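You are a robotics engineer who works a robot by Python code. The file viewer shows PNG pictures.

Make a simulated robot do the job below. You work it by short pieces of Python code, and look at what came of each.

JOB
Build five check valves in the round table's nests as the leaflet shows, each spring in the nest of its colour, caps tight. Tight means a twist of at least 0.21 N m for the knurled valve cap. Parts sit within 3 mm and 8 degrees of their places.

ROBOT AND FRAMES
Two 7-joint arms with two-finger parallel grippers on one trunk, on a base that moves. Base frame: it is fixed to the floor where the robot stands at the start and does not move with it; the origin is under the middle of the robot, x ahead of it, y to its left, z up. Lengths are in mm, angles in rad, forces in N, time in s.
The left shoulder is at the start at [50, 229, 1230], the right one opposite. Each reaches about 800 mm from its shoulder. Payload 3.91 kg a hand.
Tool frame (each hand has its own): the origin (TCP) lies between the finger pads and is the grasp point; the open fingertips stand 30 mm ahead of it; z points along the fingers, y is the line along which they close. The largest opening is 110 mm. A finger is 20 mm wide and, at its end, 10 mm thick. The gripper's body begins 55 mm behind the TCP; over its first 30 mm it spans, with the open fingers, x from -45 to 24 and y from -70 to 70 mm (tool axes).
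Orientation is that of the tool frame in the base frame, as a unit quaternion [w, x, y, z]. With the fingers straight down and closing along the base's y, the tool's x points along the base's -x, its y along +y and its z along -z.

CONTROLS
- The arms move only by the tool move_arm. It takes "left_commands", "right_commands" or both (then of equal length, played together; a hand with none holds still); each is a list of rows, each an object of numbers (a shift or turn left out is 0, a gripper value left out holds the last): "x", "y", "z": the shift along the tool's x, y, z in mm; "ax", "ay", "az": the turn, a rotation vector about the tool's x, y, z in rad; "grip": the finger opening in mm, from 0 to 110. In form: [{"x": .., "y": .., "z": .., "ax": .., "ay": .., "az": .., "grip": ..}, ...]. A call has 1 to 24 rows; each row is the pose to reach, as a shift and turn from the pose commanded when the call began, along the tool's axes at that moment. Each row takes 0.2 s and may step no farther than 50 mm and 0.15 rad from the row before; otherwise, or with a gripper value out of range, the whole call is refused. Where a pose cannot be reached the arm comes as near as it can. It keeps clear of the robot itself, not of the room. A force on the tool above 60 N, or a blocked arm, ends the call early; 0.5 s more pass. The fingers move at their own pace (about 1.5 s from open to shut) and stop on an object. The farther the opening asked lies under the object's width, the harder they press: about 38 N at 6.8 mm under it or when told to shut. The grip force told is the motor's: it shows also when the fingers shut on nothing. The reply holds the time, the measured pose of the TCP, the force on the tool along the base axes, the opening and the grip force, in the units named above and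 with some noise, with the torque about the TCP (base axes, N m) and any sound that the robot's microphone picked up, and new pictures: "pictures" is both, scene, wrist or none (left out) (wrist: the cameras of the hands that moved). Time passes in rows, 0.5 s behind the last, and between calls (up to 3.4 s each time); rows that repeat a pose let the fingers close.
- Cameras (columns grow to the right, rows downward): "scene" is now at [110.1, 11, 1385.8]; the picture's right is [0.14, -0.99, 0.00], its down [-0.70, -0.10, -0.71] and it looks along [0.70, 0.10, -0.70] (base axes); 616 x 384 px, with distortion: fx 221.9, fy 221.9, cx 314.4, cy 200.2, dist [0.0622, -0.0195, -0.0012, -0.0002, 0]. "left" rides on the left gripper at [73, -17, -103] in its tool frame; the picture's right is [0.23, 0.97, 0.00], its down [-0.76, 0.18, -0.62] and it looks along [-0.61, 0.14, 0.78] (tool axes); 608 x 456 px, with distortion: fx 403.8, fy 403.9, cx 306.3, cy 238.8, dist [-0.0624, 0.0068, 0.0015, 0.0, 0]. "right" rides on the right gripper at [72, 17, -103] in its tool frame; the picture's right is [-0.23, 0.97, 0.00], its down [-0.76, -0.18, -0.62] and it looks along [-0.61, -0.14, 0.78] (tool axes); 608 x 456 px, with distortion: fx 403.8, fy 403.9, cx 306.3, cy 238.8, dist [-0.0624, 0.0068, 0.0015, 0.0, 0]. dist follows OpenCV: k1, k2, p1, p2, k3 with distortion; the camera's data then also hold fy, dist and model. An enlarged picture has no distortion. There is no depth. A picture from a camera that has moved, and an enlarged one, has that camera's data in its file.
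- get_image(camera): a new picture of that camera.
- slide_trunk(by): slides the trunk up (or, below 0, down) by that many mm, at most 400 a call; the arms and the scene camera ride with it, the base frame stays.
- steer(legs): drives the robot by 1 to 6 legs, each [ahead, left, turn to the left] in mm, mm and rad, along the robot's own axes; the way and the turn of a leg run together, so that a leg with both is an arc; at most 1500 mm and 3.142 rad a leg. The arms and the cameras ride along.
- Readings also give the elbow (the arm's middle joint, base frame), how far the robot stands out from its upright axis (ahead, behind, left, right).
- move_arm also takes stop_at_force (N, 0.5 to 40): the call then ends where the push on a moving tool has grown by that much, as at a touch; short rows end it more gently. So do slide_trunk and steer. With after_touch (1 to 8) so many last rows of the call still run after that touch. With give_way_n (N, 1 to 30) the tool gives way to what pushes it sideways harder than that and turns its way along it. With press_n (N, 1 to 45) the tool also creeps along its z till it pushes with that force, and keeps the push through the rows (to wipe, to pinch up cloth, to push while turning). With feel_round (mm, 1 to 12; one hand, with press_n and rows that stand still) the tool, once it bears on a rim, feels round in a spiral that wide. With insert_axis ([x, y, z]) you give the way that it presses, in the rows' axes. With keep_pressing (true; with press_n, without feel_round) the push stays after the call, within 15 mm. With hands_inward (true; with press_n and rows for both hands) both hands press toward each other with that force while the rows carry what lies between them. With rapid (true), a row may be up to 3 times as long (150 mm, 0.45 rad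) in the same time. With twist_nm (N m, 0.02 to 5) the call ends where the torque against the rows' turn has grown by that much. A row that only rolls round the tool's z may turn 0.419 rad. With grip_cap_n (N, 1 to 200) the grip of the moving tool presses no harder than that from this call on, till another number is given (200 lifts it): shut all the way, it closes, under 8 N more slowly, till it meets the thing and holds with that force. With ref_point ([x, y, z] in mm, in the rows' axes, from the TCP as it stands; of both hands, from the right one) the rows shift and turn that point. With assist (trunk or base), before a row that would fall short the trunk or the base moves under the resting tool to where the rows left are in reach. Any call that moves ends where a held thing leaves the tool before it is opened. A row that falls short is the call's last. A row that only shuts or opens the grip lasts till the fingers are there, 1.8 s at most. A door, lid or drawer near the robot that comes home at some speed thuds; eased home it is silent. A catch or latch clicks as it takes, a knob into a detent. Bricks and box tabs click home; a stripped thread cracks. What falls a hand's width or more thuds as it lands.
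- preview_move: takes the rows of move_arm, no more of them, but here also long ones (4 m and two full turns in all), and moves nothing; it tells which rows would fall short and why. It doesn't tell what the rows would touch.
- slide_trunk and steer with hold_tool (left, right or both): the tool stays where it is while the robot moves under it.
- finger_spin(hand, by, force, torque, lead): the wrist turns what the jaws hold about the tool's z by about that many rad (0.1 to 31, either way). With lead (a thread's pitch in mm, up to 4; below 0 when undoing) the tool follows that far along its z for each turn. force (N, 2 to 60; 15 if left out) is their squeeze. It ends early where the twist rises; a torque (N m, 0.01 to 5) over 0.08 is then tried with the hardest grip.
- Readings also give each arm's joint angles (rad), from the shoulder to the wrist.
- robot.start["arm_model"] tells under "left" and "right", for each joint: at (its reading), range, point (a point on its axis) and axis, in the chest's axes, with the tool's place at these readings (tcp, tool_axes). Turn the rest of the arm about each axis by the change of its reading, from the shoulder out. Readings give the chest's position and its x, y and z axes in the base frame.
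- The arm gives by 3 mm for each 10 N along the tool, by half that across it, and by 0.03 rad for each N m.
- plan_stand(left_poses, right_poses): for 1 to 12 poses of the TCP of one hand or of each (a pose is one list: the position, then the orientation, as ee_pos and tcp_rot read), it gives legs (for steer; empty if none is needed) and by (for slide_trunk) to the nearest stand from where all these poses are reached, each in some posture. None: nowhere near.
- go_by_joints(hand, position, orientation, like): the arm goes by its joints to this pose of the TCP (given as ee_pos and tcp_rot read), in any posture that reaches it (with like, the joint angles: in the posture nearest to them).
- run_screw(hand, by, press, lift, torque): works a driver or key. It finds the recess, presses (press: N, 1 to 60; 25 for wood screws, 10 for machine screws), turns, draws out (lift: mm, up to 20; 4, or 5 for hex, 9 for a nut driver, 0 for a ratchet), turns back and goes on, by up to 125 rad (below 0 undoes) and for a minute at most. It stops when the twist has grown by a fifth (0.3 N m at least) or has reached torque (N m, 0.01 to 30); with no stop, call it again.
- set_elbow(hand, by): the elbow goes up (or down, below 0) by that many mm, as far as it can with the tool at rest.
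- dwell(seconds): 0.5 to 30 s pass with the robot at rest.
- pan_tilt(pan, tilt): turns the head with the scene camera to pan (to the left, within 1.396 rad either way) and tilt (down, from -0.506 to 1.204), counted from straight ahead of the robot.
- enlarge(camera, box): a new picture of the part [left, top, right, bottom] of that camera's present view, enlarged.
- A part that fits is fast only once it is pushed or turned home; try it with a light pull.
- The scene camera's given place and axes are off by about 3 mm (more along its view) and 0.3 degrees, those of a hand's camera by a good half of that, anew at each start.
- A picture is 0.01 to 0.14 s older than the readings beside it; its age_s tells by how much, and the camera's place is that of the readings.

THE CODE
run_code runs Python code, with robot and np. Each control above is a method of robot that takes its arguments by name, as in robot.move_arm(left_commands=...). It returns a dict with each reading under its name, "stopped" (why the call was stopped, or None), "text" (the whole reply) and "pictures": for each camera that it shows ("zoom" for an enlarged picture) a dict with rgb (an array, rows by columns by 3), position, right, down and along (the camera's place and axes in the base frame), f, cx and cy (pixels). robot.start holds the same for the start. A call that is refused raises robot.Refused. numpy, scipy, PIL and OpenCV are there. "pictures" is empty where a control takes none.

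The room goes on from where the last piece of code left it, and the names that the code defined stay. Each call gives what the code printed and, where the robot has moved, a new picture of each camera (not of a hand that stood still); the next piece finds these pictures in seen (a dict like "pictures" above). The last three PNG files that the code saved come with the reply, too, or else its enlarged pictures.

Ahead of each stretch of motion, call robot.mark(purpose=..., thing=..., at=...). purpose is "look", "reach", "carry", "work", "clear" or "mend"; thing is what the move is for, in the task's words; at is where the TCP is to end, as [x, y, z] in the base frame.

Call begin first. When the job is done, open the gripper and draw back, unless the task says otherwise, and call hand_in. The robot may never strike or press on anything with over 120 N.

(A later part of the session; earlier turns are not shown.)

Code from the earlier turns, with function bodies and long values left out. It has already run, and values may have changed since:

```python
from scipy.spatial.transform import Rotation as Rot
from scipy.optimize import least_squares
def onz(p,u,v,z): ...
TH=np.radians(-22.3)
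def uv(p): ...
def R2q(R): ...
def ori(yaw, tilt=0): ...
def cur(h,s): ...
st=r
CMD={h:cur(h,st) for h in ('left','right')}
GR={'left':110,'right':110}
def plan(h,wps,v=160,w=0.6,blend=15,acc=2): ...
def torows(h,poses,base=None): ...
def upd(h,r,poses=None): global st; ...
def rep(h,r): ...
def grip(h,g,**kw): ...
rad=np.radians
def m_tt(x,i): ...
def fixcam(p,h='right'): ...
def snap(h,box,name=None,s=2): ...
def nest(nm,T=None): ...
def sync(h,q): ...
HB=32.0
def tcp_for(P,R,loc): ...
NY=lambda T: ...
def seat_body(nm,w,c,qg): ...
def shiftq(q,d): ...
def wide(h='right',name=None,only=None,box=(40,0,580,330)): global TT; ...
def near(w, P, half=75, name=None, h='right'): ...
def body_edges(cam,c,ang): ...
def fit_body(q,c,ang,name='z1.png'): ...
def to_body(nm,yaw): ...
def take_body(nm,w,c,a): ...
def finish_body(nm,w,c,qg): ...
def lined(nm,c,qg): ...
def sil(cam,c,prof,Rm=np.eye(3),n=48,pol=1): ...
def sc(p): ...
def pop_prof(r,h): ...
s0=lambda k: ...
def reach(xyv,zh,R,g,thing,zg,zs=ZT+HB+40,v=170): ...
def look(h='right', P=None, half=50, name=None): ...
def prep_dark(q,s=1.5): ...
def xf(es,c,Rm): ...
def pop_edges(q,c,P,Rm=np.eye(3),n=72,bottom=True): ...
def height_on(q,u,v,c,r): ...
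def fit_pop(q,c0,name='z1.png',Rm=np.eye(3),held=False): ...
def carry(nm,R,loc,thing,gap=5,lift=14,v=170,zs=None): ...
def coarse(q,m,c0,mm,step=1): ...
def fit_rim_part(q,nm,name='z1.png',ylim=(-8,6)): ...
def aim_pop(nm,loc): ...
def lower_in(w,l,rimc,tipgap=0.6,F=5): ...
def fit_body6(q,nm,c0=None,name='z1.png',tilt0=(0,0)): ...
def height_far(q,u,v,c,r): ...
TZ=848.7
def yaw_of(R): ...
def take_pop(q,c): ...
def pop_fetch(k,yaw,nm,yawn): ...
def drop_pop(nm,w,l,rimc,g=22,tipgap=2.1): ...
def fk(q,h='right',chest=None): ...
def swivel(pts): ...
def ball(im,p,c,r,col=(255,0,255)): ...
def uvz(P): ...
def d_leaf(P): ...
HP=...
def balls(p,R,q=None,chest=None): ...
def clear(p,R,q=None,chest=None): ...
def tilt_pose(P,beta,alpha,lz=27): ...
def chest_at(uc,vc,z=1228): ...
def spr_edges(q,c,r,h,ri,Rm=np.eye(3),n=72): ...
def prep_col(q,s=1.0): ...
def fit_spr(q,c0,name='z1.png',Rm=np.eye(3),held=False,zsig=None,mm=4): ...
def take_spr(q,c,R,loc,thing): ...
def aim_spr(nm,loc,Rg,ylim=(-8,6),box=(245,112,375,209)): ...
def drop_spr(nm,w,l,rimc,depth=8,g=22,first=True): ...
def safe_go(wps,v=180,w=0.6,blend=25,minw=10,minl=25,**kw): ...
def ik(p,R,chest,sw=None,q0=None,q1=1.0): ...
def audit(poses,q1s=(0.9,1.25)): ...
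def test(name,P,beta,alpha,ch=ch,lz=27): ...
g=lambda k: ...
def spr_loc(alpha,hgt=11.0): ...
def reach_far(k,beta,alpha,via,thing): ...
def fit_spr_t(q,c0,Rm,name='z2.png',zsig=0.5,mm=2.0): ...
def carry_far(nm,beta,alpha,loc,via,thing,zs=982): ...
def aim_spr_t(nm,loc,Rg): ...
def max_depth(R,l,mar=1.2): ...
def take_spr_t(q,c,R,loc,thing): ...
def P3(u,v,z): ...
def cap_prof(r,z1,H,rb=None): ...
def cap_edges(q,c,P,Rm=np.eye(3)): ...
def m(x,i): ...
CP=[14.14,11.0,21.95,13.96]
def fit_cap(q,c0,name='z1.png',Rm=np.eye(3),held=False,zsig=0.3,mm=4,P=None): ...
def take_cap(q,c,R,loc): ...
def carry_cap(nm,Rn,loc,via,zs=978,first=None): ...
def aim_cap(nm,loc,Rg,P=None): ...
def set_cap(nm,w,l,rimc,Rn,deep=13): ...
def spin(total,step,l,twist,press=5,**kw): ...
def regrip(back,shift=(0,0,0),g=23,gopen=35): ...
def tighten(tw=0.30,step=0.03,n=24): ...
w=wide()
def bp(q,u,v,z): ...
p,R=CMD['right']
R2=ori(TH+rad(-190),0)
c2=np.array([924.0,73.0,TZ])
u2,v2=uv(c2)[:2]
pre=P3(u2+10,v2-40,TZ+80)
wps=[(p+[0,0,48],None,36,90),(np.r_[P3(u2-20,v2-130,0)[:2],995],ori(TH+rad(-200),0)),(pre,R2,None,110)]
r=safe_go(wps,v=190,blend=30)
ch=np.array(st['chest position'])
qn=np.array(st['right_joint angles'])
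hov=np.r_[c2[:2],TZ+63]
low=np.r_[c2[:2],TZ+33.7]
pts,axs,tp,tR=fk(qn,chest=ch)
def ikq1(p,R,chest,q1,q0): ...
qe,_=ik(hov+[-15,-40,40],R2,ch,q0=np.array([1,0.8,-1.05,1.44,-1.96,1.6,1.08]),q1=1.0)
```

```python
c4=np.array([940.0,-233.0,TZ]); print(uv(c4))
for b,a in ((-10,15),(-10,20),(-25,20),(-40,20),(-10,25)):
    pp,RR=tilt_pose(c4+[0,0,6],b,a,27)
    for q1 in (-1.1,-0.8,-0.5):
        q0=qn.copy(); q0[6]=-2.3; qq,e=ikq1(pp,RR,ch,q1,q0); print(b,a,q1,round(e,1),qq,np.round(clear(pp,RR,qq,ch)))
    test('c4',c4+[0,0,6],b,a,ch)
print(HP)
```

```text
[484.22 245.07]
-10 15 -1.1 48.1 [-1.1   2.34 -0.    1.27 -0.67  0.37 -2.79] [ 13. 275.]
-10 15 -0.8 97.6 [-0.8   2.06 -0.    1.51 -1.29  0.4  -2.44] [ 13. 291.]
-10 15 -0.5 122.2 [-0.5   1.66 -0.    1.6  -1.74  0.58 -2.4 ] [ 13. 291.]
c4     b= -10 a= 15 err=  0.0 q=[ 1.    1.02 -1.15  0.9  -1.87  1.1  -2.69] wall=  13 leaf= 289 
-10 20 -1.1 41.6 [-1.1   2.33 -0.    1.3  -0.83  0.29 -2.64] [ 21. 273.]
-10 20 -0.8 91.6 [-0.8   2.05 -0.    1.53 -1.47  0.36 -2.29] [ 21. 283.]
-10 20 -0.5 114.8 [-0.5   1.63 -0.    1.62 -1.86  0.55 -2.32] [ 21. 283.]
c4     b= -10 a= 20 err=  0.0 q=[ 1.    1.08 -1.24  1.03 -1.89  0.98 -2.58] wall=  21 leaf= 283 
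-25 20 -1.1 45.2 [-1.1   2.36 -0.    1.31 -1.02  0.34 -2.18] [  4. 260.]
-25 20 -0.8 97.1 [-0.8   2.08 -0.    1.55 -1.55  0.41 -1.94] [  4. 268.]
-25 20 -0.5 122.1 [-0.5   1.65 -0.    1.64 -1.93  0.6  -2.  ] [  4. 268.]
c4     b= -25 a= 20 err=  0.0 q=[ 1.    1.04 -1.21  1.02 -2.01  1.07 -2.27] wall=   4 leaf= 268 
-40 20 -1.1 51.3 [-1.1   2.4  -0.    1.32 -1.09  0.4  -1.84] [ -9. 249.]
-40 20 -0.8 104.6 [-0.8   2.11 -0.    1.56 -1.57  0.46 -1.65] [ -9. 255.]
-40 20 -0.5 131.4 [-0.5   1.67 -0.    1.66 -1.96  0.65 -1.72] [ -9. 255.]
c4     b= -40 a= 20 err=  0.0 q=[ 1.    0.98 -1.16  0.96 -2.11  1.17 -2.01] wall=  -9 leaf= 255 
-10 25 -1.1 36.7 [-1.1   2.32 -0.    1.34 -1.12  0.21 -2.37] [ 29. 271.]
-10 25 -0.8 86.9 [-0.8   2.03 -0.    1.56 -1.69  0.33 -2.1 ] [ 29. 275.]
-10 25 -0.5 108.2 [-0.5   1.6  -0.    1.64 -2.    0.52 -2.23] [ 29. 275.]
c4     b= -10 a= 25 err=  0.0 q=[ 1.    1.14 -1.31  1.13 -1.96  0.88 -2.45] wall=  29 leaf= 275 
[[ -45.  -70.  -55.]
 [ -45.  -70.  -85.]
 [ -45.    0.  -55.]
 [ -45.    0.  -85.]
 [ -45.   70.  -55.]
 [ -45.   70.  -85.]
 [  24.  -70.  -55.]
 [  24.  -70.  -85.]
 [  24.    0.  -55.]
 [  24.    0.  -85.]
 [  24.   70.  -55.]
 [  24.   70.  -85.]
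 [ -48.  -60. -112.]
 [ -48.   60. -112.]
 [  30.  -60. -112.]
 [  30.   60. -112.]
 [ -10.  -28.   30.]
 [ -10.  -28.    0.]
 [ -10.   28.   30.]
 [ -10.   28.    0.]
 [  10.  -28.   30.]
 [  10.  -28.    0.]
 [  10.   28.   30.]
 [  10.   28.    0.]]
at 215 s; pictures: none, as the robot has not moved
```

```python
for b in (-190,-170,-150,-130,-110):
  for a in (-15,-20,-25,-30):
    pp,RR=tilt_pose(c2+[0,0,6],b,a,27)
    qq,e=ikq1(pp,RR,ch,-1.13,qn); print(b,a,round(e,1),qq,np.round(clear(pp,RR,qq,ch)))
```

```text
-190 -15 7.3 [-1.13  3.1  -0.    1.63 -0.78  0.2   1.28] [105.  -9.]
-190 -20 6.2 [-1.13  3.13 -0.    1.68 -1.42  0.18  1.94] [119. -18.]
-190 -25 7.6 [-1.13  3.16 -0.    1.73 -1.96  0.24  2.51] [132. -23.]
-190 -30 11.1 [-1.13  3.19 -0.    1.78 -2.22  0.33  2.8 ] [146. -24.]
-170 -15 4.2 [-1.13  3.04 -0.    1.65 -0.62  0.12  0.73] [103.   8.]
-170 -20 2.6 [-1.13  3.05 -0.    1.71 -2.06  0.09  2.17] [116.   7.]
-170 -25 3.7 [-1.13  3.06 -0.    1.77 -2.69  0.21  2.81] [130.   9.]
-170 -30 7.4 [-1.13  3.06 -0.    1.82 -2.84  0.34  2.97] [143.  13.]
-150 -15 3.9 [-1.13  2.98 -0.    1.64  0.05  0.11 -0.34] [105.  27.]
-150 -20 2.0 [-1.13  2.96 -0.    1.7  -3.97  0.04  3.67] [116.  32.]
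-150 -25 2.8 [-1.13  2.94 -0.    1.76 -3.46  0.17  3.13] [128.  39.]
-150 -30 6.1 [-1.13  2.92 -0.    1.81 -3.41  0.31  3.06] [140.  47.]
-130 -15 6.4 [-1.13  2.93 -0.    1.61  0.39  0.19 -1.06] [111.  45.]
-130 -20 4.8 [-1.13  2.89 -0.    1.66  1.02  0.14 -1.73] [120.  55.]
-130 -25 5.4 [-1.13  2.85 -0.    1.7  -1.4  -0.17  0.66] [129.  58.]
-130 -30 8.0 [-1.13  2.81 -0.    1.75 -4.21  0.26  3.43] [137.  60.]
-110 -15 11.7 [-1.13  2.89 -0.    1.57  0.4   0.3  -1.44] [111.  61.]
-110 -20 11.3 [-1.13  2.84 -0.    1.6   0.69  0.28 -1.77] [114.  67.]
-110 -25 12.5 [-1.13  2.79 -0.    1.63  0.98  0.29 -2.09] [116.  71.]
-110 -30 15.3 [-1.13  2.74 -0.    1.66  1.21  0.32 -2.37] [119.  77.]
at 215 s; pictures: none, as the robot has not moved
```

```python
import os,glob
print(os.getcwd(), len(os.listdir('.')), sorted(os.listdir('.'))[:60])
print(uv(ch), robot.start.keys())
print({k:(list(v.keys()) if isinstance(v,dict) else '') for k,v in robot.start.items() if isinstance(v,dict)})
from PIL import Image
ims=[robot.start['pictures'][k]['rgb'] for k in robot.start['pictures']]
ims+=[robot.get_image(camera='left')['pictures']['left']['rgb']]
W=Image.new('RGB',(1232,912))
for i,a in enumerate(ims[:4]): W.paste(Image.fromarray(np.asarray(a,np.uint8)),((i%2)*616,(i//2)*456))
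W.save('z1.png')
```

```text
/workdir/runs/start0 13 ['.link', '.mark', '.new', '.shown', 'g1.png', 'g1b.png', 'now.json', 'pics', 'printed.txt', 'z1.png', 'z2.png', 'z3.png', 'z4.png']
[-231.38  575.22] dict_keys(['stopped', 'text', 't', 'left_ee_pos', 'left_tcp_rot', 'left_ft_force', 'left_wrist_torque', 'left_grip_width', 'left_gripper_force', 'left_joint angles', 'left_elbow', 'right_ee_pos', 'right_tcp_rot', 'right_ft_force', 'right_wrist_torque', 'right_grip_width', 'right_gripper_force', 'right_joint angles', 'right_elbow', 'trunk travel left (down, up)', 'robot x, y, heading', 'stands out', 'chest position', 'chest axes', 'head pan, tilt', 'pictures', 'arm_model'])
{'pictures': ['scene', 'right', 'left'], 'arm_model': ['left', 'right']}
at 215 s; pictures: z1.png
```

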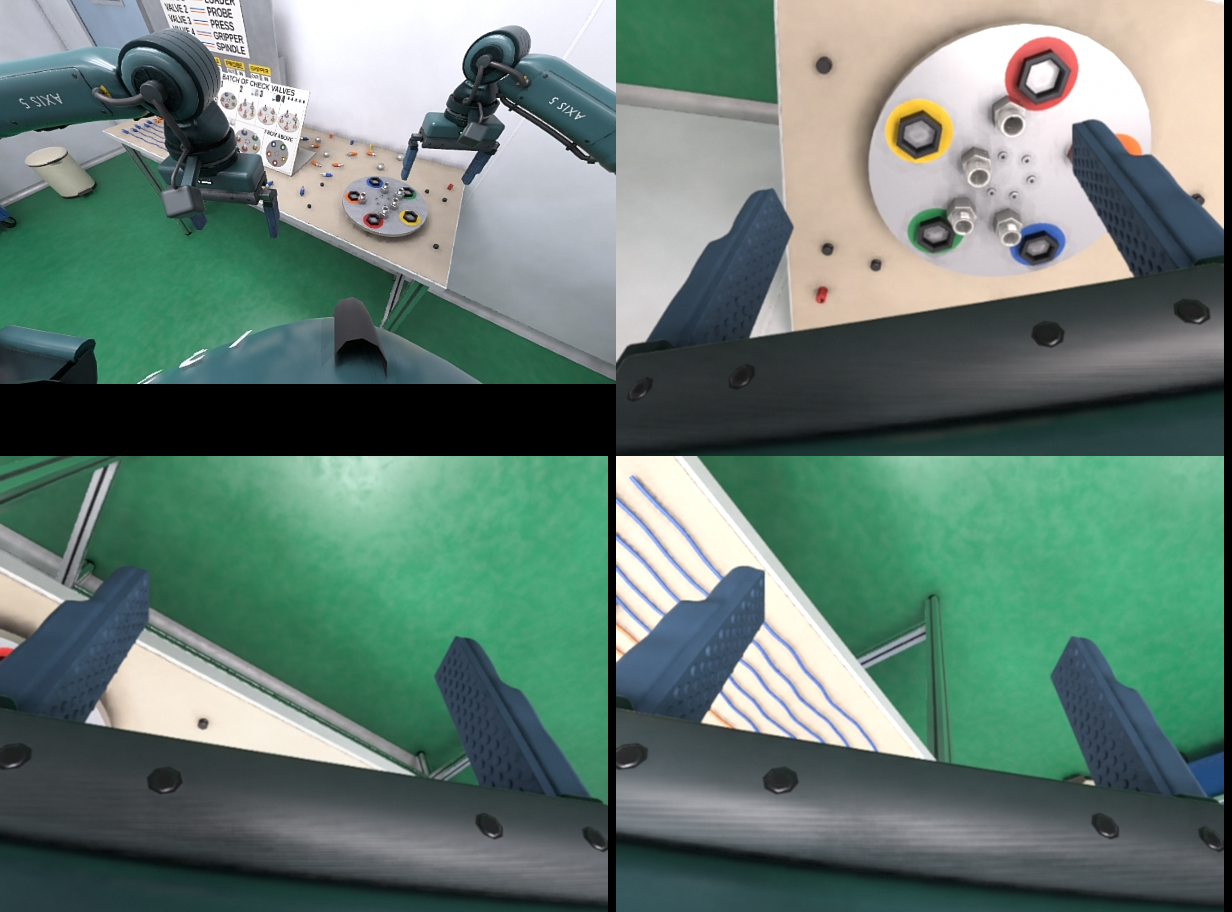

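```python
def jpath(qa,qb,n=11,show=True):
    out=[]
    for s in np.linspace(0,1,n):
        qq=qa+(qb-qa)*s; pts,_,tp,tR=fk(qq,chest=ch); out.append(np.r_[tp,clear(tp,tR,qq,ch),np.degrees(np.arccos(-tR[2,2])),pts[3]])
    out=np.array(out)
    if show: print(out.round(0))
    return out
for S in ([740,-60,990],[770,-30,990],[700,-20,990],[720,-30,1000]):
    qe,e=ik(np.array(S,float),R2,ch,q0=np.array([1,1.4,-1.4,2.0,-1.8,1.4,1.2]),q1=0.9)
    o=jpath(qn,qe,show=False); print(S,qe,round(e,1),'len',np.linalg.norm(np.diff(o[:,:3],axis=0),axis=1).sum().round(),'wall',o[:,3].min().round(),'leaf',o[:,4].min().round(),'zmin',o[1:,2].min().round(),'tilt',o[:,5].max().round())
qe,e=ik(np.array([720,-30,1000.]),R2,ch,q0=np.array([1,1.4,-1.4,2.0,-1.8,1.4,1.2]),q1=0.9); jpath(qn,qe);
R4=ori(TH+rad(-10),rad(18)); S4=P3(370,250,985)
qe,e=ik(S4,R4,ch,q0=np.array([1,1.2,-1.4,1.5,-1.8,1.0,-2.5]),q1=0.9); print(S4,qe); jpath(qn,qe);
```

```text
code102:4: RuntimeWarning: invalid value encountered in arccos
  qq=qa+(qb-qa)*s; pts,_,tp,tR=fk(qq,chest=ch); out.append(np.r_[tp,clear(tp,tR,qq,ch),np.degrees(np.arccos(-tR[2,2])),pts[3]])
[740, -60, 990] [ 0.9   1.56 -1.06  2.1  -1.66  1.43  1.1 ] 0.0 len 506.0 wall 52.0 leaf 53.0 zmin 980.0 tilt nan
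[770, -30, 990] [ 0.9   1.4  -1.    2.05 -1.71  1.54  1.18] 0.0 len 526.0 wall 51.0 leaf 53.0 zmin 981.0 tilt nan
[700, -20, 990] [ 0.9   1.62 -1.1   2.3  -1.68  1.4   1.27] 0.0 len 501.0 wall 57.0 leaf 53.0 zmin 977.0 tilt nan
[720, -30, 1000] [ 0.9   1.58 -1.04  2.22 -1.65  1.46  1.22] 0.0 len 493.0 wall 56.0 leaf 53.0 zmin 979.0 tilt nan
[[ 916.   34.  930.   60.   53.    0.  701.  -51. 1314.]
 [ 899.  -42.  979.   56.   99.    6.  663.  -78. 1351.]
 [ 866. -103. 1016.   68.  148.   10.  619. -103. 1375.]
 [ 826. -146. 1039.   91.  194.   12.  573. -125. 1385.]
 [ 784. -170. 1046.  120.  228.   11.  529. -144. 1381.]
 [ 749. -175. 1040.  149.  248.    9.  491. -161. 1365.]
 [ 724. -164. 1027.  173.  252.    7.  463. -174. 1340.]
 [ 711. -140. 1012.  190.  241.    5.  447. -185. 1309.]
 [ 708. -107. 1001.  201.  218.    3.  444. -191. 1277.]
 [ 712.  -69.  997.  209.  190.    2.  452. -195. 1248.]
 [ 720.  -30. 1000.  217.  157.   nan  471. -195. 1226.]]
[ 836.19 -185.1   985.  ] [ 0.9   1.49 -1.05  1.7  -1.87  1.21 -2.32]
[[ 916.   34.  930.   60.   53.    0.  701.  -51. 1314.]
 [ 918.  -60.  987.   34.  117.    9.  662.  -80. 1350.]
 [ 898. -140. 1034.   33.  195.   15.  616. -106. 1372.]
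 [ 864. -204. 1064.   50.  250.   18.  569. -130. 1379.]
 [ 826. -250. 1075.   79.  300.   20.  526. -150. 1372.]
 [ 793. -276. 1068.  110.  310.   20.  490. -167. 1353.]
 [ 772. -285. 1048.  125.  309.   18.  464. -180. 1325.]
 [ 767. -277. 1023.  130.  301.   17.  452. -189. 1292.]
 [ 778. -255. 1000.  121.  289.   16.  453. -194. 1259.]
 [ 802. -223.  986.  118.  274.   16.  467. -195. 1230.]
 [ 836. -185.  985.  123.  250.   18.  492. -193. 1210.]]
at 215 s; pictures: none, as the robot has not moved
```

```python
S4=P3(350,255,985)
qe,e=ik(S4,R4,ch,q0=np.array([1,1.2,-1.4,1.5,-1.8,1.0,-2.5]),q1=0.9); o=jpath(qn,qe,n=21,show=False); print(qe,o[:,3].min(),o[:,4].min()); assert o[:,3].min()>33
robot.mark(purpose='mend',thing='lower the elbow, which ran the shoulder to its limit, on the way to the next valve cap',at=list(S4))
r=robot.go_by_joints(hand='right',position=[float(x) for x in S4],orientation=[float(x) for x in R2q(R4)],like=[float(x) for x in qe])
upd('right',r); rep('right',r); print(r['text'])
```

```text
[ 0.9   1.55 -1.08  1.79 -1.87  1.19 -2.26] 34.12400994958011 53.13817753730389
t=219.7 stop=None pos=[ 820.  -171.7  983.8] d=[0. 0. 0.] dR=[0. 0. 0.] F=[-0.5, -0.2, -0.6] M=[0.02, 0.01, -0.04] w=35.3 gf=0.1 q=[0.642, 1.546, -0.817, 1.799, -1.878, 1.196, -2.258]
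t: 219.7
left_ee_pos: [640.3, 768.1, 1132.9]
left_tcp_rot: [0.0, -0.216, 0.976, -0.001]
left_ft_force: [-0.7, 0.3, 0.0]
left_wrist_torque: [0.02, 0.0, 0.01]
left_grip_width: 110.3
left_gripper_force: 0.1
left_joint angles: [1.782, 1.871, -1.351, 2.293, -1.328, 1.925, -2.246]
left_elbow: [381.4, 875.8, 1213.9]
right_ee_pos: [820.0, -171.7, 983.8]
right_tcp_rot: [0.151, 0.276, 0.948, -0.044]
right_ft_force: [-0.5, -0.2, -0.6]
right_wrist_torque: [0.02, 0.01, -0.04]
right_grip_width: 35.3
right_gripper_force: 0.1
right_joint angles: [0.642, 1.546, -0.817, 1.799, -1.878, 1.196, -2.258]
right_elbow: [478.6, -196.2, 1216.5]
trunk travel left (down, up): [-448.0, 55.0]
robot x, y, heading: [401.6, 346.2, 0.003]
stands out: [451.0, 295.0, 592.0, 593.0]
chest position: [402.4, 343.7, 1224.9]
chest axes: [[1.0, 0.0009, -0.0001], [-0.0009, 1.0, -0.0001], [0.0001, 0.0001, 1.0]]
head pan, tilt: [-0.599, 0.78]
at 220 s; pictures: scene, right
```

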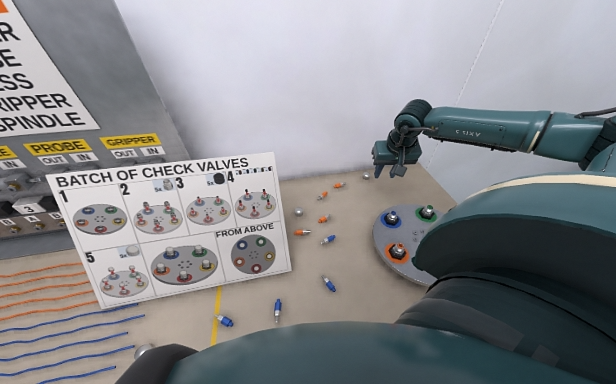

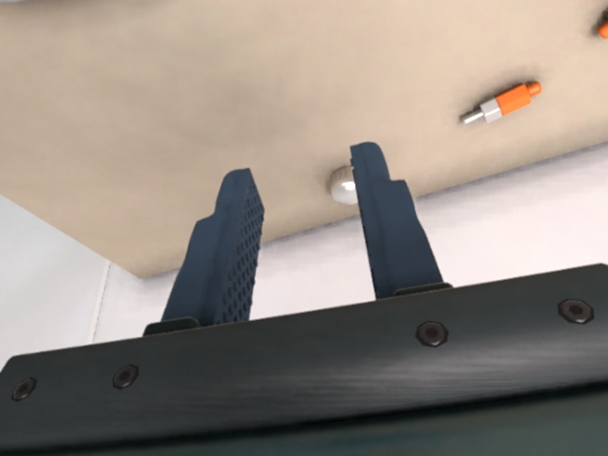

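```python
CMD['right']=(S4.copy(),R4.copy())
q=look(P=c4+[0,0,10],half=50,name='z1.png')
pic=snap('right',(100,120,600,330),'z2.png')
for u_,v_ in ((145,277),(300,236),(430,195),(600,146)):
    full=dict(robot.get_image(camera='right')['pictures']['right']); full=fixcam(full,'right'); print(uv(onz(full,u_,v_,TZ)))
def cap_loc(R,xoff=2.0,gap=1.9):
    # cap's bottom centre in the tool, so that the lowest fingertip corner stays 'gap' above the bench
    s=np.sign(-R[2,0]) if abs(R[2,0])>0.02 else 0
    A=np.array([s*xoff,-0.12,27.0]); low=min((R@(np.array([x,0,31.2])-A))[2] for x in (-10,10)); h=gap-low
    return A+R.T@np.array([0,0,-h])
L4=cap_loc(R4); b=tcp_for(c4,R4,L4); print(L4,b,clear(b,R4))
```

```text
[532.51   8.24]
[540.25 181.14]
[536.12 301.74]
[536.88 434.21]
[ 4.59 -0.12 34.96] [ 934.62 -229.46  883.36] (np.float64(15.535810161006566), np.float64(286.04677624056524))
at 220 s; pictures: z1.png, z2.png
```

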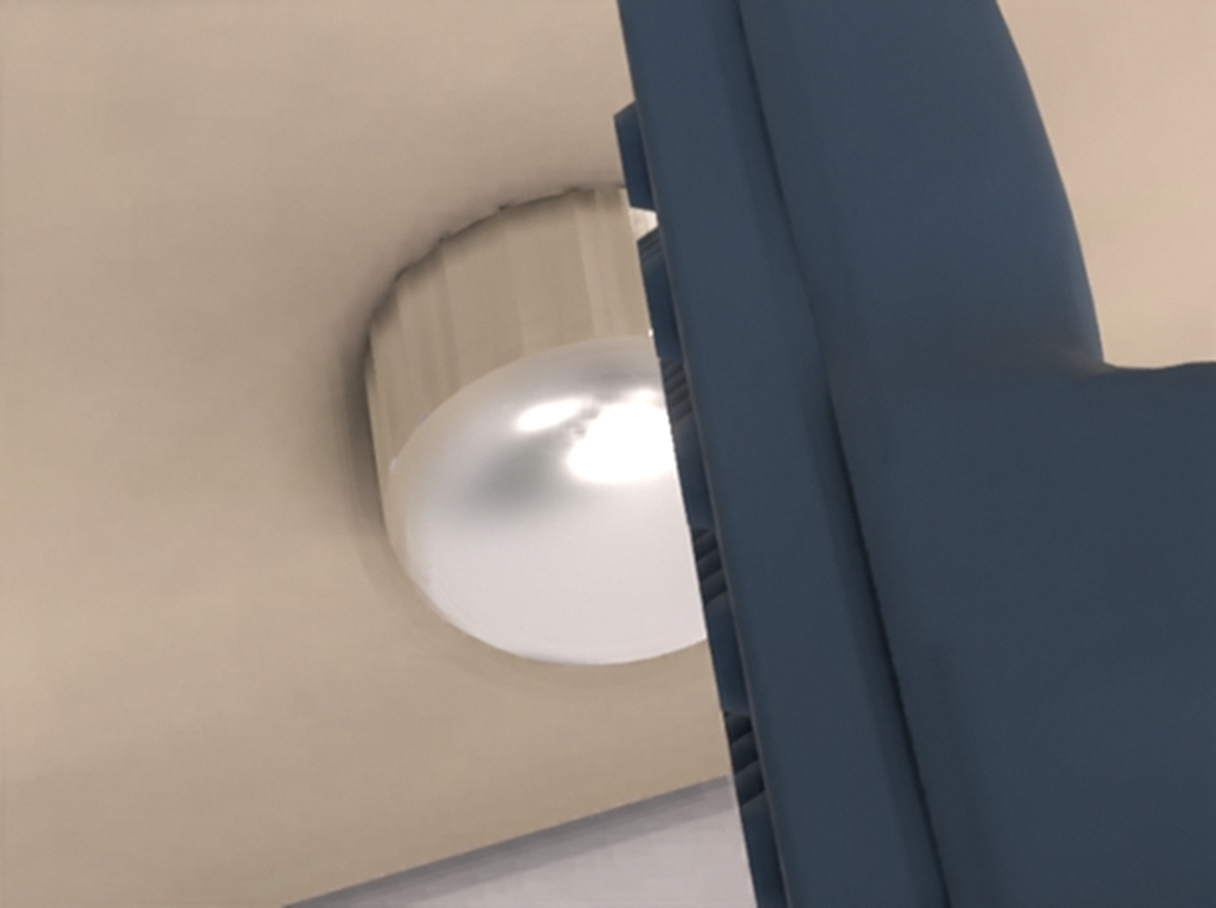

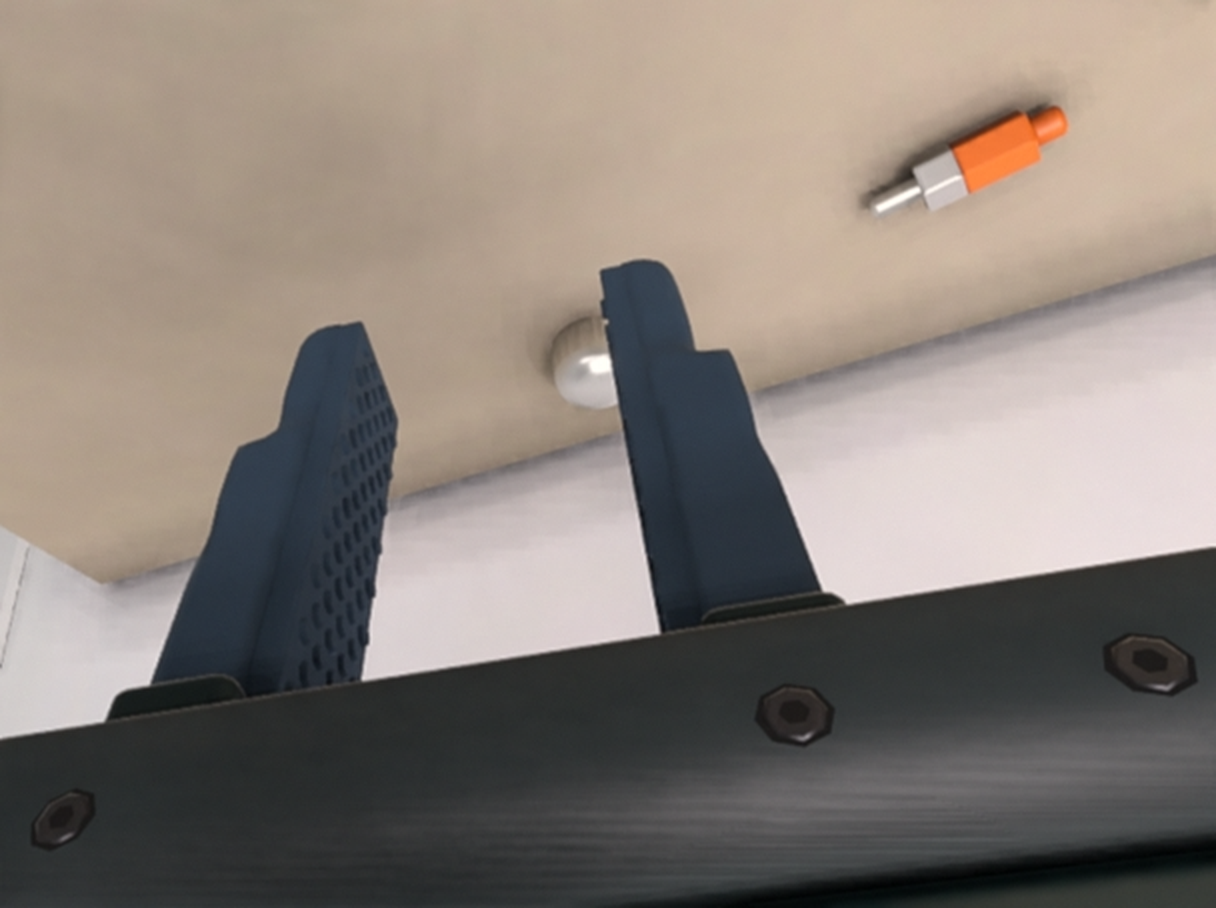

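```python
t=b-R4[:,2]*27
robot.mark(purpose='reach',thing='valve cap',at=list(b))
r=safe_go([(t-R4[:,2]*25,R4),(t,None,None,60)],v=170)
q=look(P=c4+[0,0,10],half=60); c=fit_cap(q,c4,'z1.png',P=[14.14,11,21,13.96],mm=5); print(c,uv(c),q['tR'].T@(c-q['tp']))
```

```text
audit n=7 wall=24 leaf=245@0 ikerr=0.0 J4 1.09..1.72 J5 -1.99 J6 1.16..1.21 J7 -2.61..-2.29 end [ 0.9   1.09 -0.96  1.09 -1.99  1.16 -2.61] -9
audit n=7 wall=24 leaf=245@0 ikerr=0.0 J4 1.09..1.72 J5 -1.86 J6 1.00..1.17 J7 -2.55..-2.29 end [ 1.25  1.14 -1.55  1.09 -1.74  1.   -2.55] 10
t=221.5 stop=None pos=[ 926.9 -224.4  909.3] d=[-0.67  0.6   0.26] dR=[ 0.04 -3.82 -0.6 ] F=[0.1, -0.8, 0.1] M=[0.01, 0.0, 0.0] w=35.3 gf=0.0 q=[0.82, 1.068, -0.824, 1.101, -2.054, 1.197, -2.618]
n 70 inl 57 med 0.29
[ 939.97 -234.16  849.32] [484.63 243.99] [ 3.69 -1.28 62.01]
at 221 s; pictures: scene, right, z1.png
```

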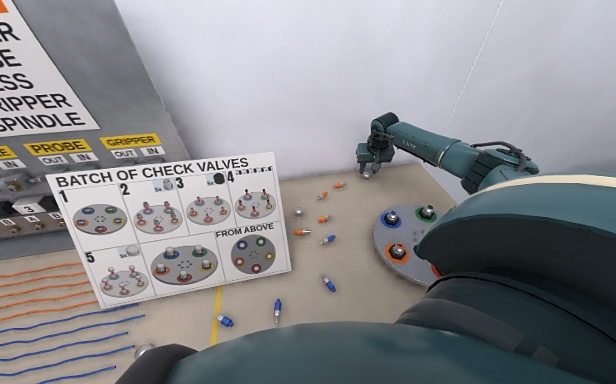

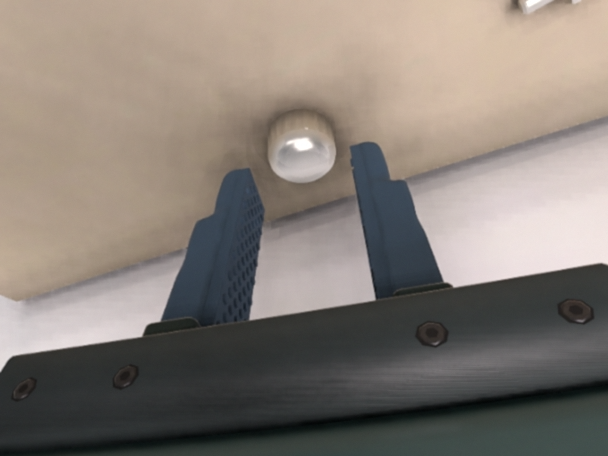

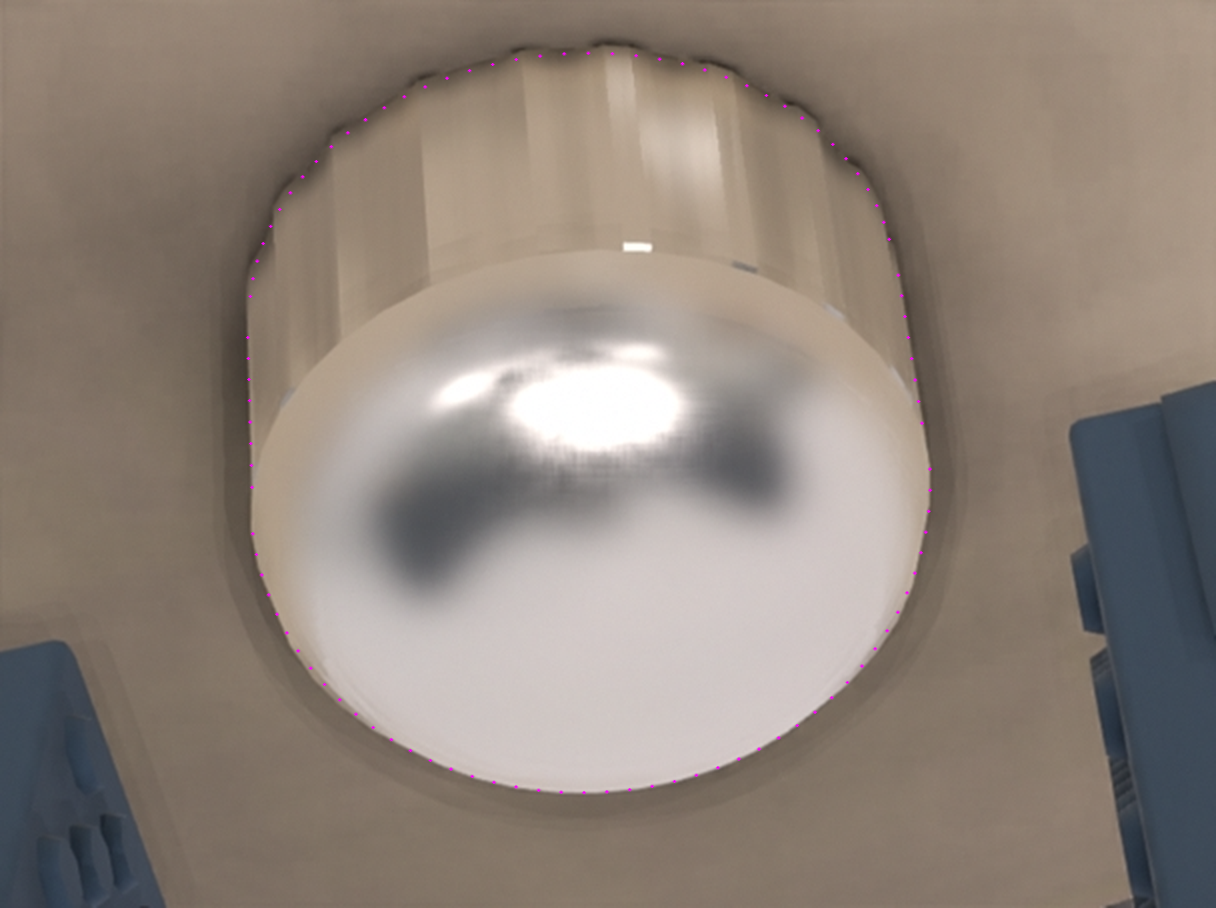

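```python
CPV=list(CP); CPT=[14.14,11,21,13.96]
CP=CPT
l4=take_cap(q,c,R4,L4)
CP=CPV
```

```text
t=223.2 stop=None pos=[ 935.7 -230.1  883.8] d=[ 1.11  0.51 -0.18] dR=[4.55 5.8  2.26] F=[-0.6, 0.3, 0.3] M=[-0.02, 0.03, 0.03] w=35.3 gf=0.0 q=[0.836, 0.998, -0.836, 0.965, -2.058, 1.148, -2.695]
t=224.0 stop=None pos=[ 935.7 -230.1  883.9] d=[ 1.11  0.51 -0.08] dR=[3.62 3.7  3.7 ] F=[0.3, -0.4, 0.1] M=[0.02, 0.0, 0.0] w=27.1 gf=22.0 q=[0.836, 0.998, -0.836, 0.965, -2.058, 1.147, -2.695]
n 32 inl 31 med 0.4
in tool [ 5.99 -0.04 34.13]
at 224 s; pictures: scene, right, z3.png
```

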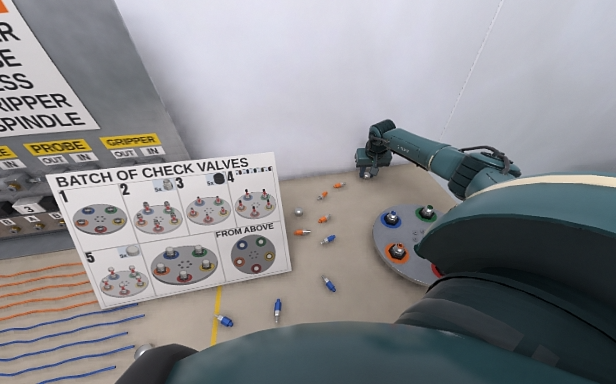

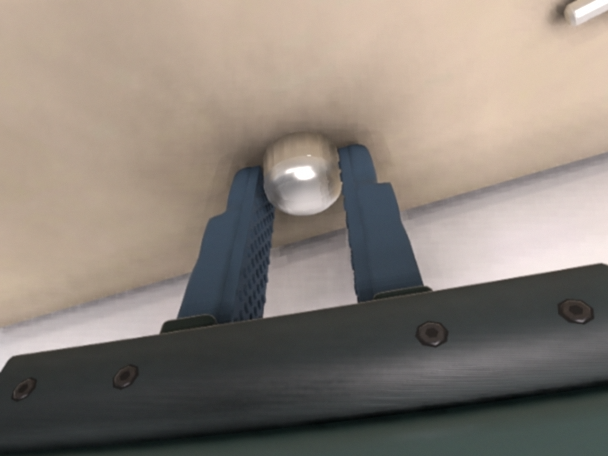

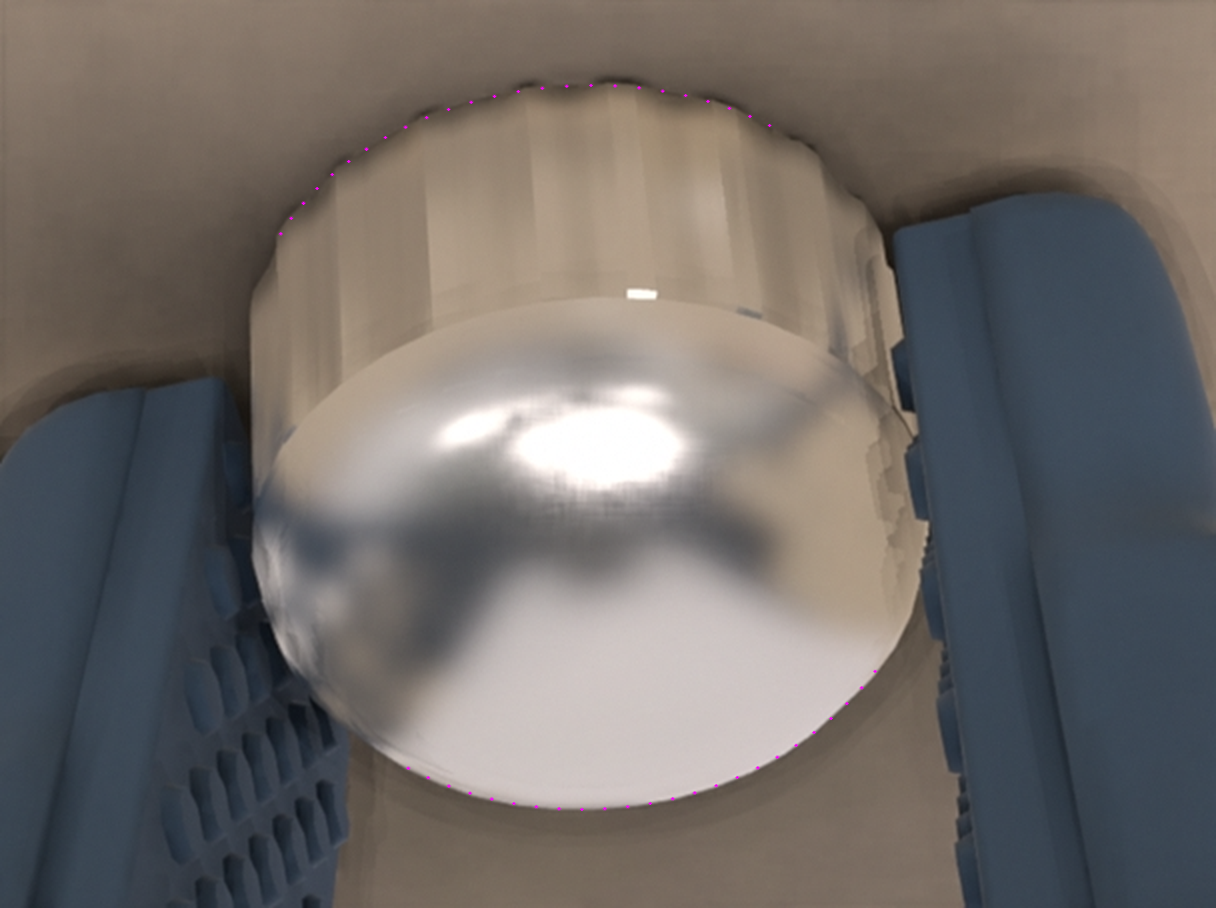

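```python
RG=ori(TH+rad(-14),rad(18))
carry_cap('G',RG,l4,[(P3(330,262,985),RG)],zs=980,first=np.array([0,0,16.])-R4[:,2]*20)
w,l,rimc=aim_cap('G',l4,R4,P=CPT)
```

```text
audit n=13 wall=16 leaf=235@6 ikerr=0.0 J4 1.00..2.07 J5 -2.00 J6 0.82..1.20 J7 -2.65..-2.14 end [ 0.9   2.   -1.42  2.06 -1.83  0.82 -2.26] 28
audit n=13 wall=16 leaf=235@6 ikerr=0.1 J4 1.00..2.07 J5 -1.90 J6 0.96..1.20 J7 -2.60..-2.14 end [ 1.25  1.99 -1.64  2.06 -1.88  0.96 -2.31] 18
t=226.9 stop=None pos=[ 675.7 -211.   963.6] d=[ 0.49 -1.35  0.49] dR=[0.67 5.44 3.08] F=[-0.8, 0.2, 0.4] M=[-0.02, 0.0, 0.03] w=27.0 gf=22.6 q=[0.531, 2.042, -1.187, 2.056, -1.768, 0.654, -2.211]
n 98 inl 98 med 0.17
shift [ 1.67  1.56 -0.36] phi 13.72 tp [ 676.14 -210.58  963.38] vs cmd [ 0.93 -0.92  0.27]
n 22 inl 22 med 0.03
n 42 inl 36 med 0.33
body-nest [-0.02  0.55 32.  ] 0.1 in tool [ 5.78 -0.1  34.79] err [-0.83  1.97 -5.69]
at 227 s; pictures: scene, right, z1.png, z2.png
```

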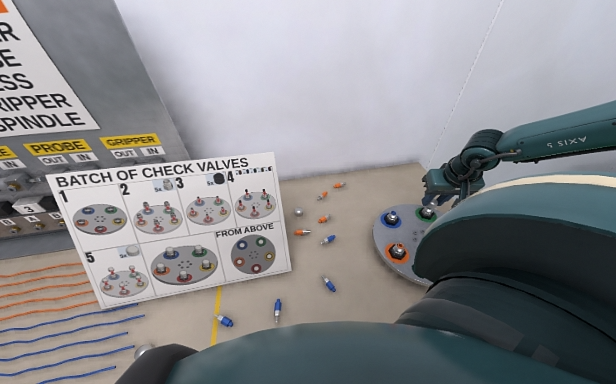

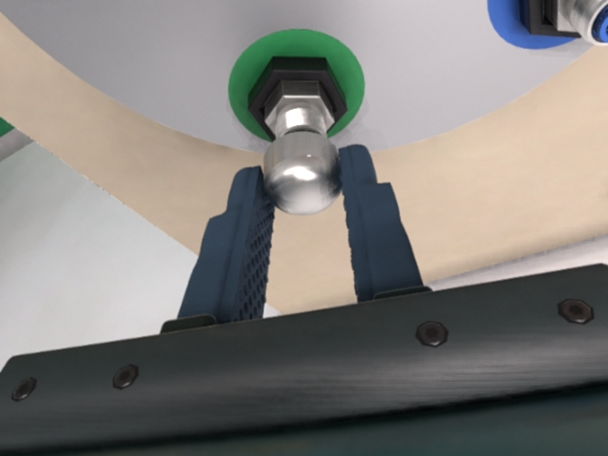

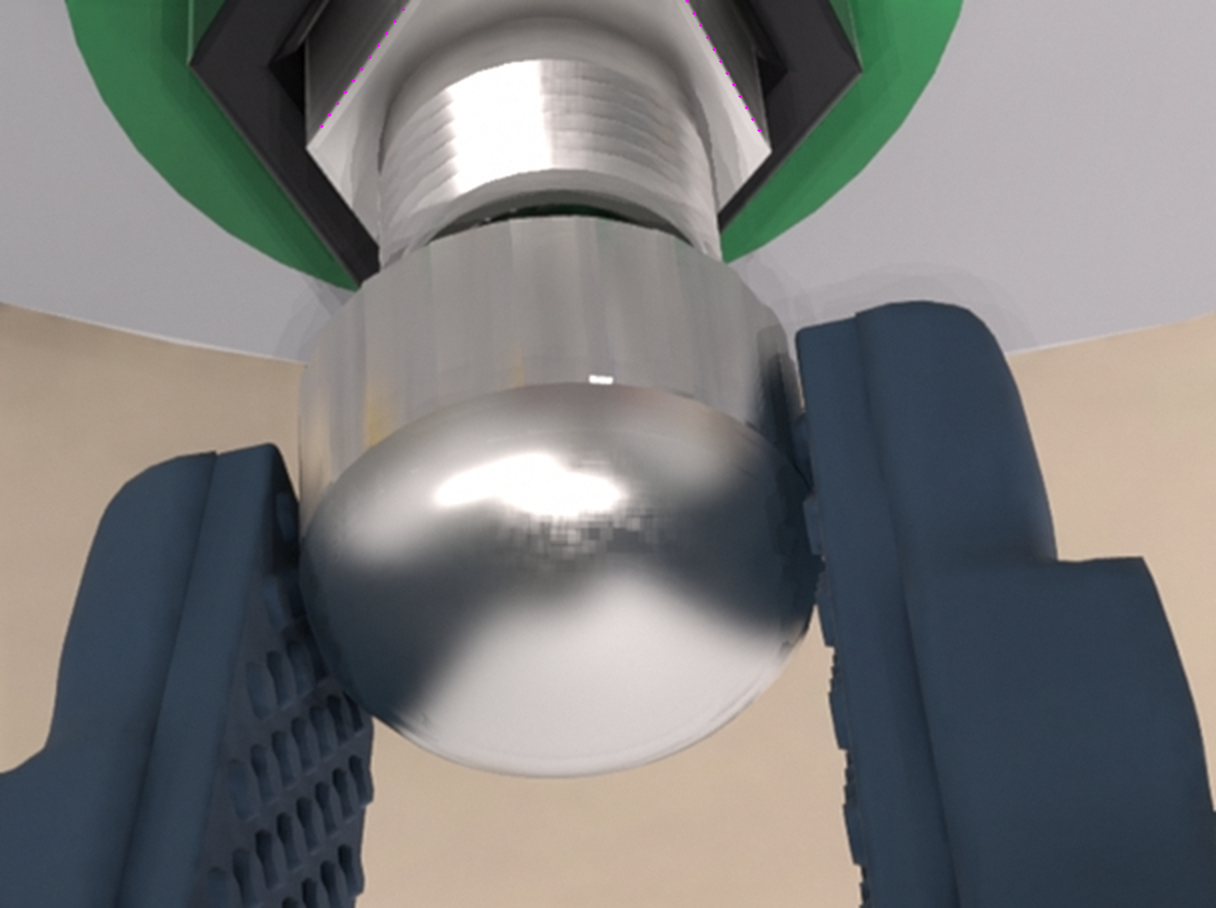

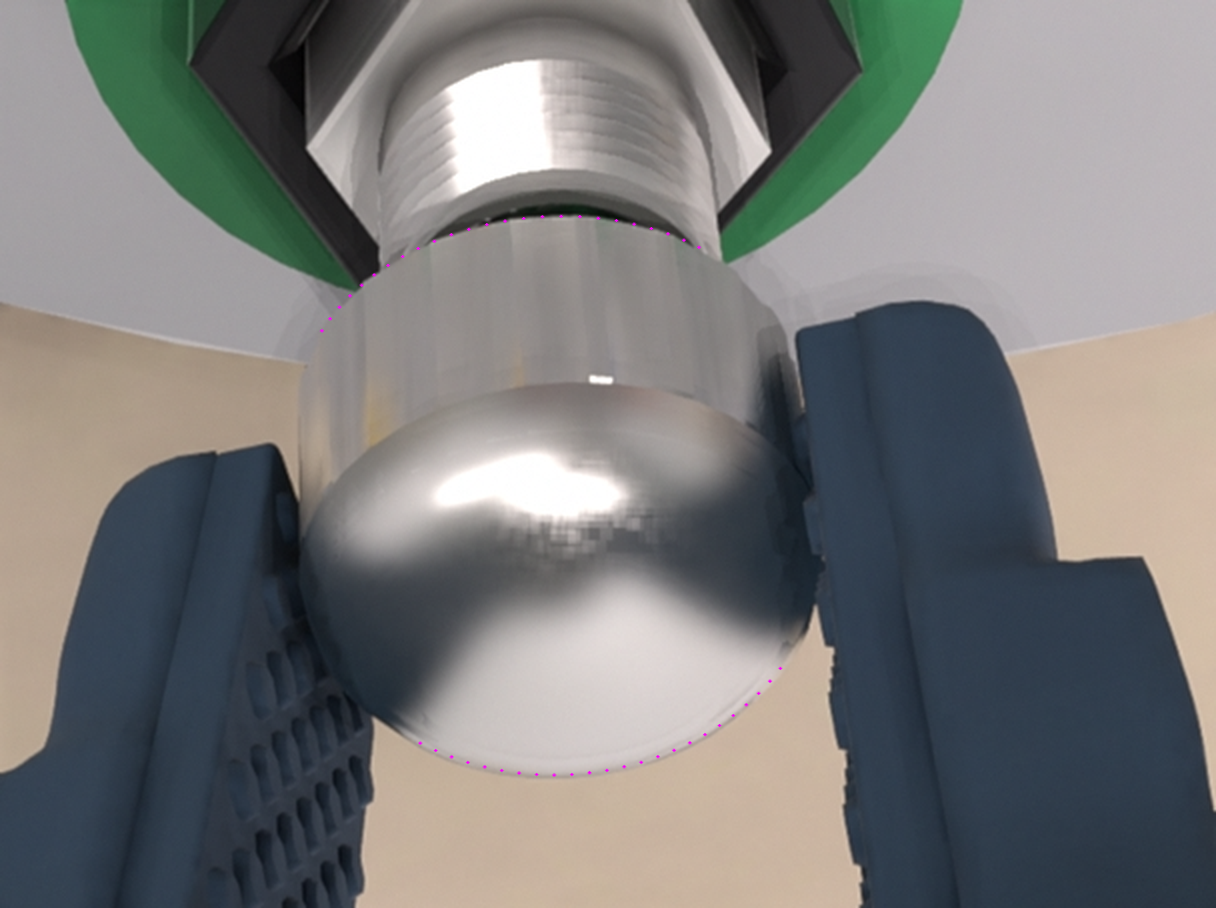

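```python
lm=(l+l4)/2
r,w,err=set_cap('G',w,lm,rimc,RG)
q=shiftq(snap('right',(220,100,400,235),'z1.png'),w['d'])
```

```text
t=229.4 stop=stopped in row 10 (right hand): the force on the tool changed by as much as was asked; the commanded pose now lies on the row's line, as far along as the tool got pos=[ 675.3 -209.5  951.3] d=[0. 0. 0.] dR=[0. 0. 0.] F=[-0.5, 0.4, 0.4] M=[0.03, -0.02, 0.01] w=27.0 gf=21.6 q=[0.518, 2.016, -1.204, 2.051, -1.817, 0.637, -2.171]
n 103 inl 102 med 0.2
shift [ 1.14  0.41 -0.72] phi 13.44 tp [ 675.27 -209.13  951.47] vs cmd [-0.03  0.37  0.17]
cap below rim [0.08 0.4  5.92]
at 229 s; pictures: scene, right, z1.png
```

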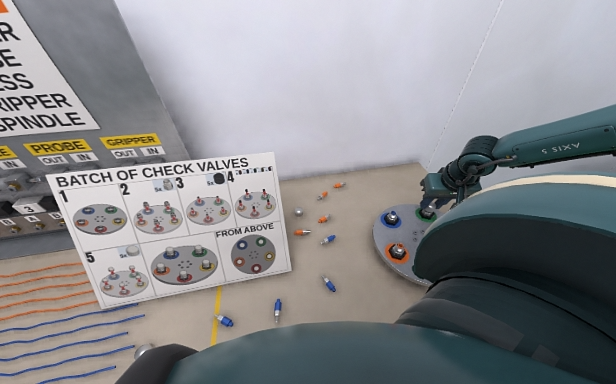

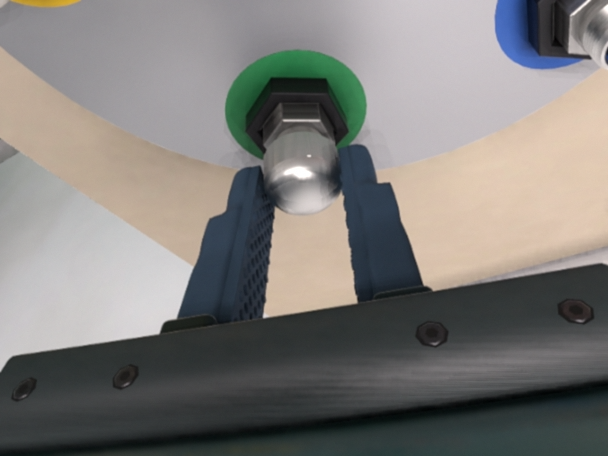

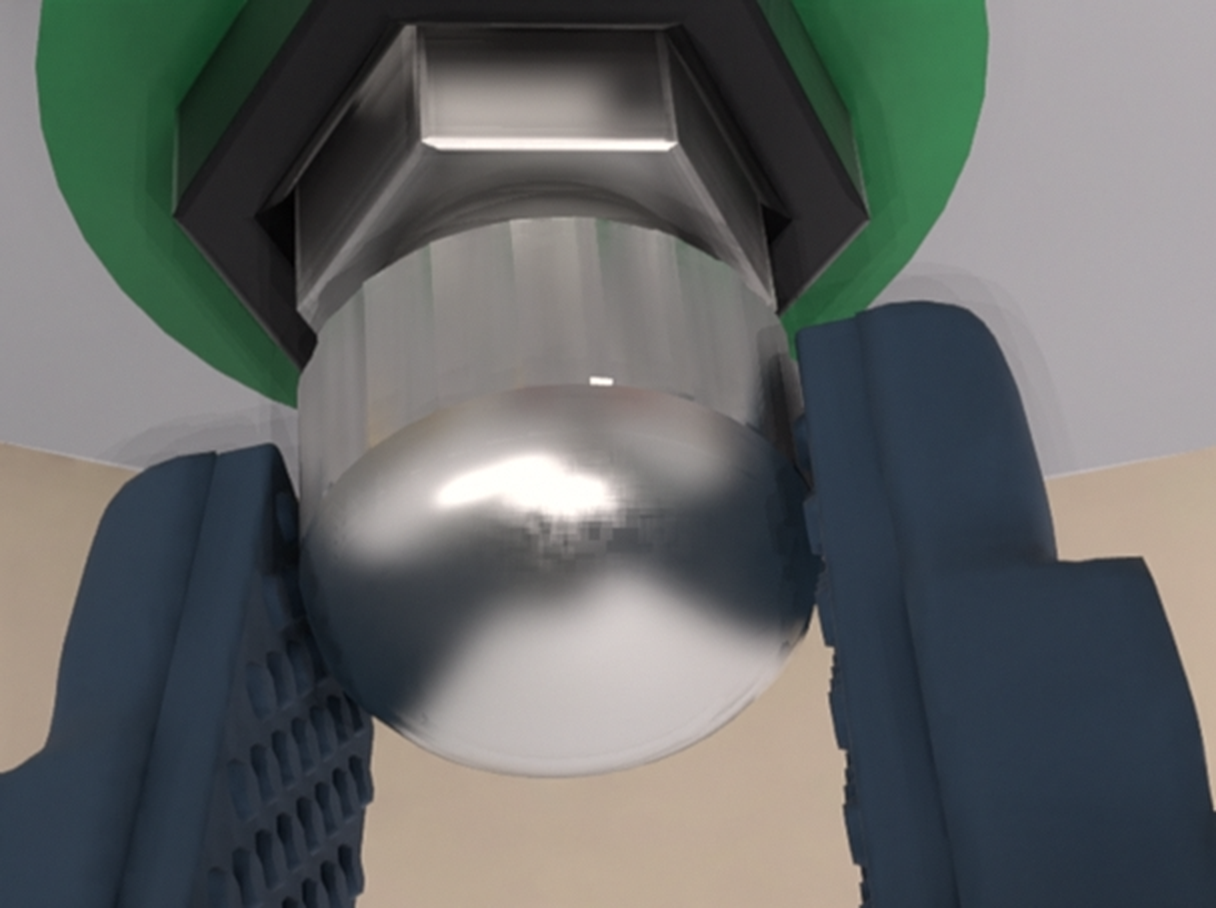

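```python
def upright(nm,w,rimc,yaw,depth=6.4,via=[]):
    CMD['right']=(w['tp'].copy(),CMD['right'][1]); Rv=ori(rad(yaw),0); e=tcp_for(rimc-[0,0,depth],Rv,np.array([0,-0.12,33.5]))
    robot.mark(purpose='reach',thing='valve cap, upright grip for screwing',at=list(e))
    p,R=CMD['right']; poses=[(p,R,35)]+[(a,b,35) for a,b,_ in plan('right',via+[(e,Rv,35)],60,0.6,0)]
    t=robot.preview_move(right_commands=torows('right',poses))['text']; assert 'every row is in reach' in t,t
    r=robot.move_arm(right_commands=torows('right',poses)); GR['right']=35; upd('right',r,poses); rep('right',r)
    w=wide(); q=shiftq(snap('right',(220,100,400,235)),w['d'])
    c=fit_cap(q,rimc-[0,0,depth],'z1.png',np.eye(3),True,mm=1.2); l=q['tR'].T@(c-q['tp']); ln=w['tR'].T@(nest(nm)+[0,0,HB-depth]-w['tp'])
    print('cap-nest',c-nest(nm)-[0,0,HB],'in tool',l,'nest axis in tool',ln); return w,l,ln
w,l,ln=upright('G',w,rimc,-37)
```

```text
t=231.1 stop=None pos=[ 679.  -211.4  949. ] d=[-0.41  0.35 -0.9 ] dR=[ 3.79 -1.27 -1.52] F=[0.6, -0.3, 0.5] M=[0.01, 0.01, 0.03] w=35.3 gf=0.1 q=[0.499, 1.881, -1.052, 1.819, -1.4, 1.0, -2.524]
n 112 inl 110 med 0.14
shift [ 0.62 -0.34 -0.55] phi 13.69 tp [ 679.54 -211.04  949.5 ] vs cmd [ 0.14  0.71 -0.4 ]
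n 43 inl 34 med 0.57
cap-nest [ 0.47  0.12 -6.57] in tool [-0.99 -0.96 33.26] nest axis in tool [-0.69 -1.34 33.09]
at 231 s; pictures: scene, right, z1.png
```

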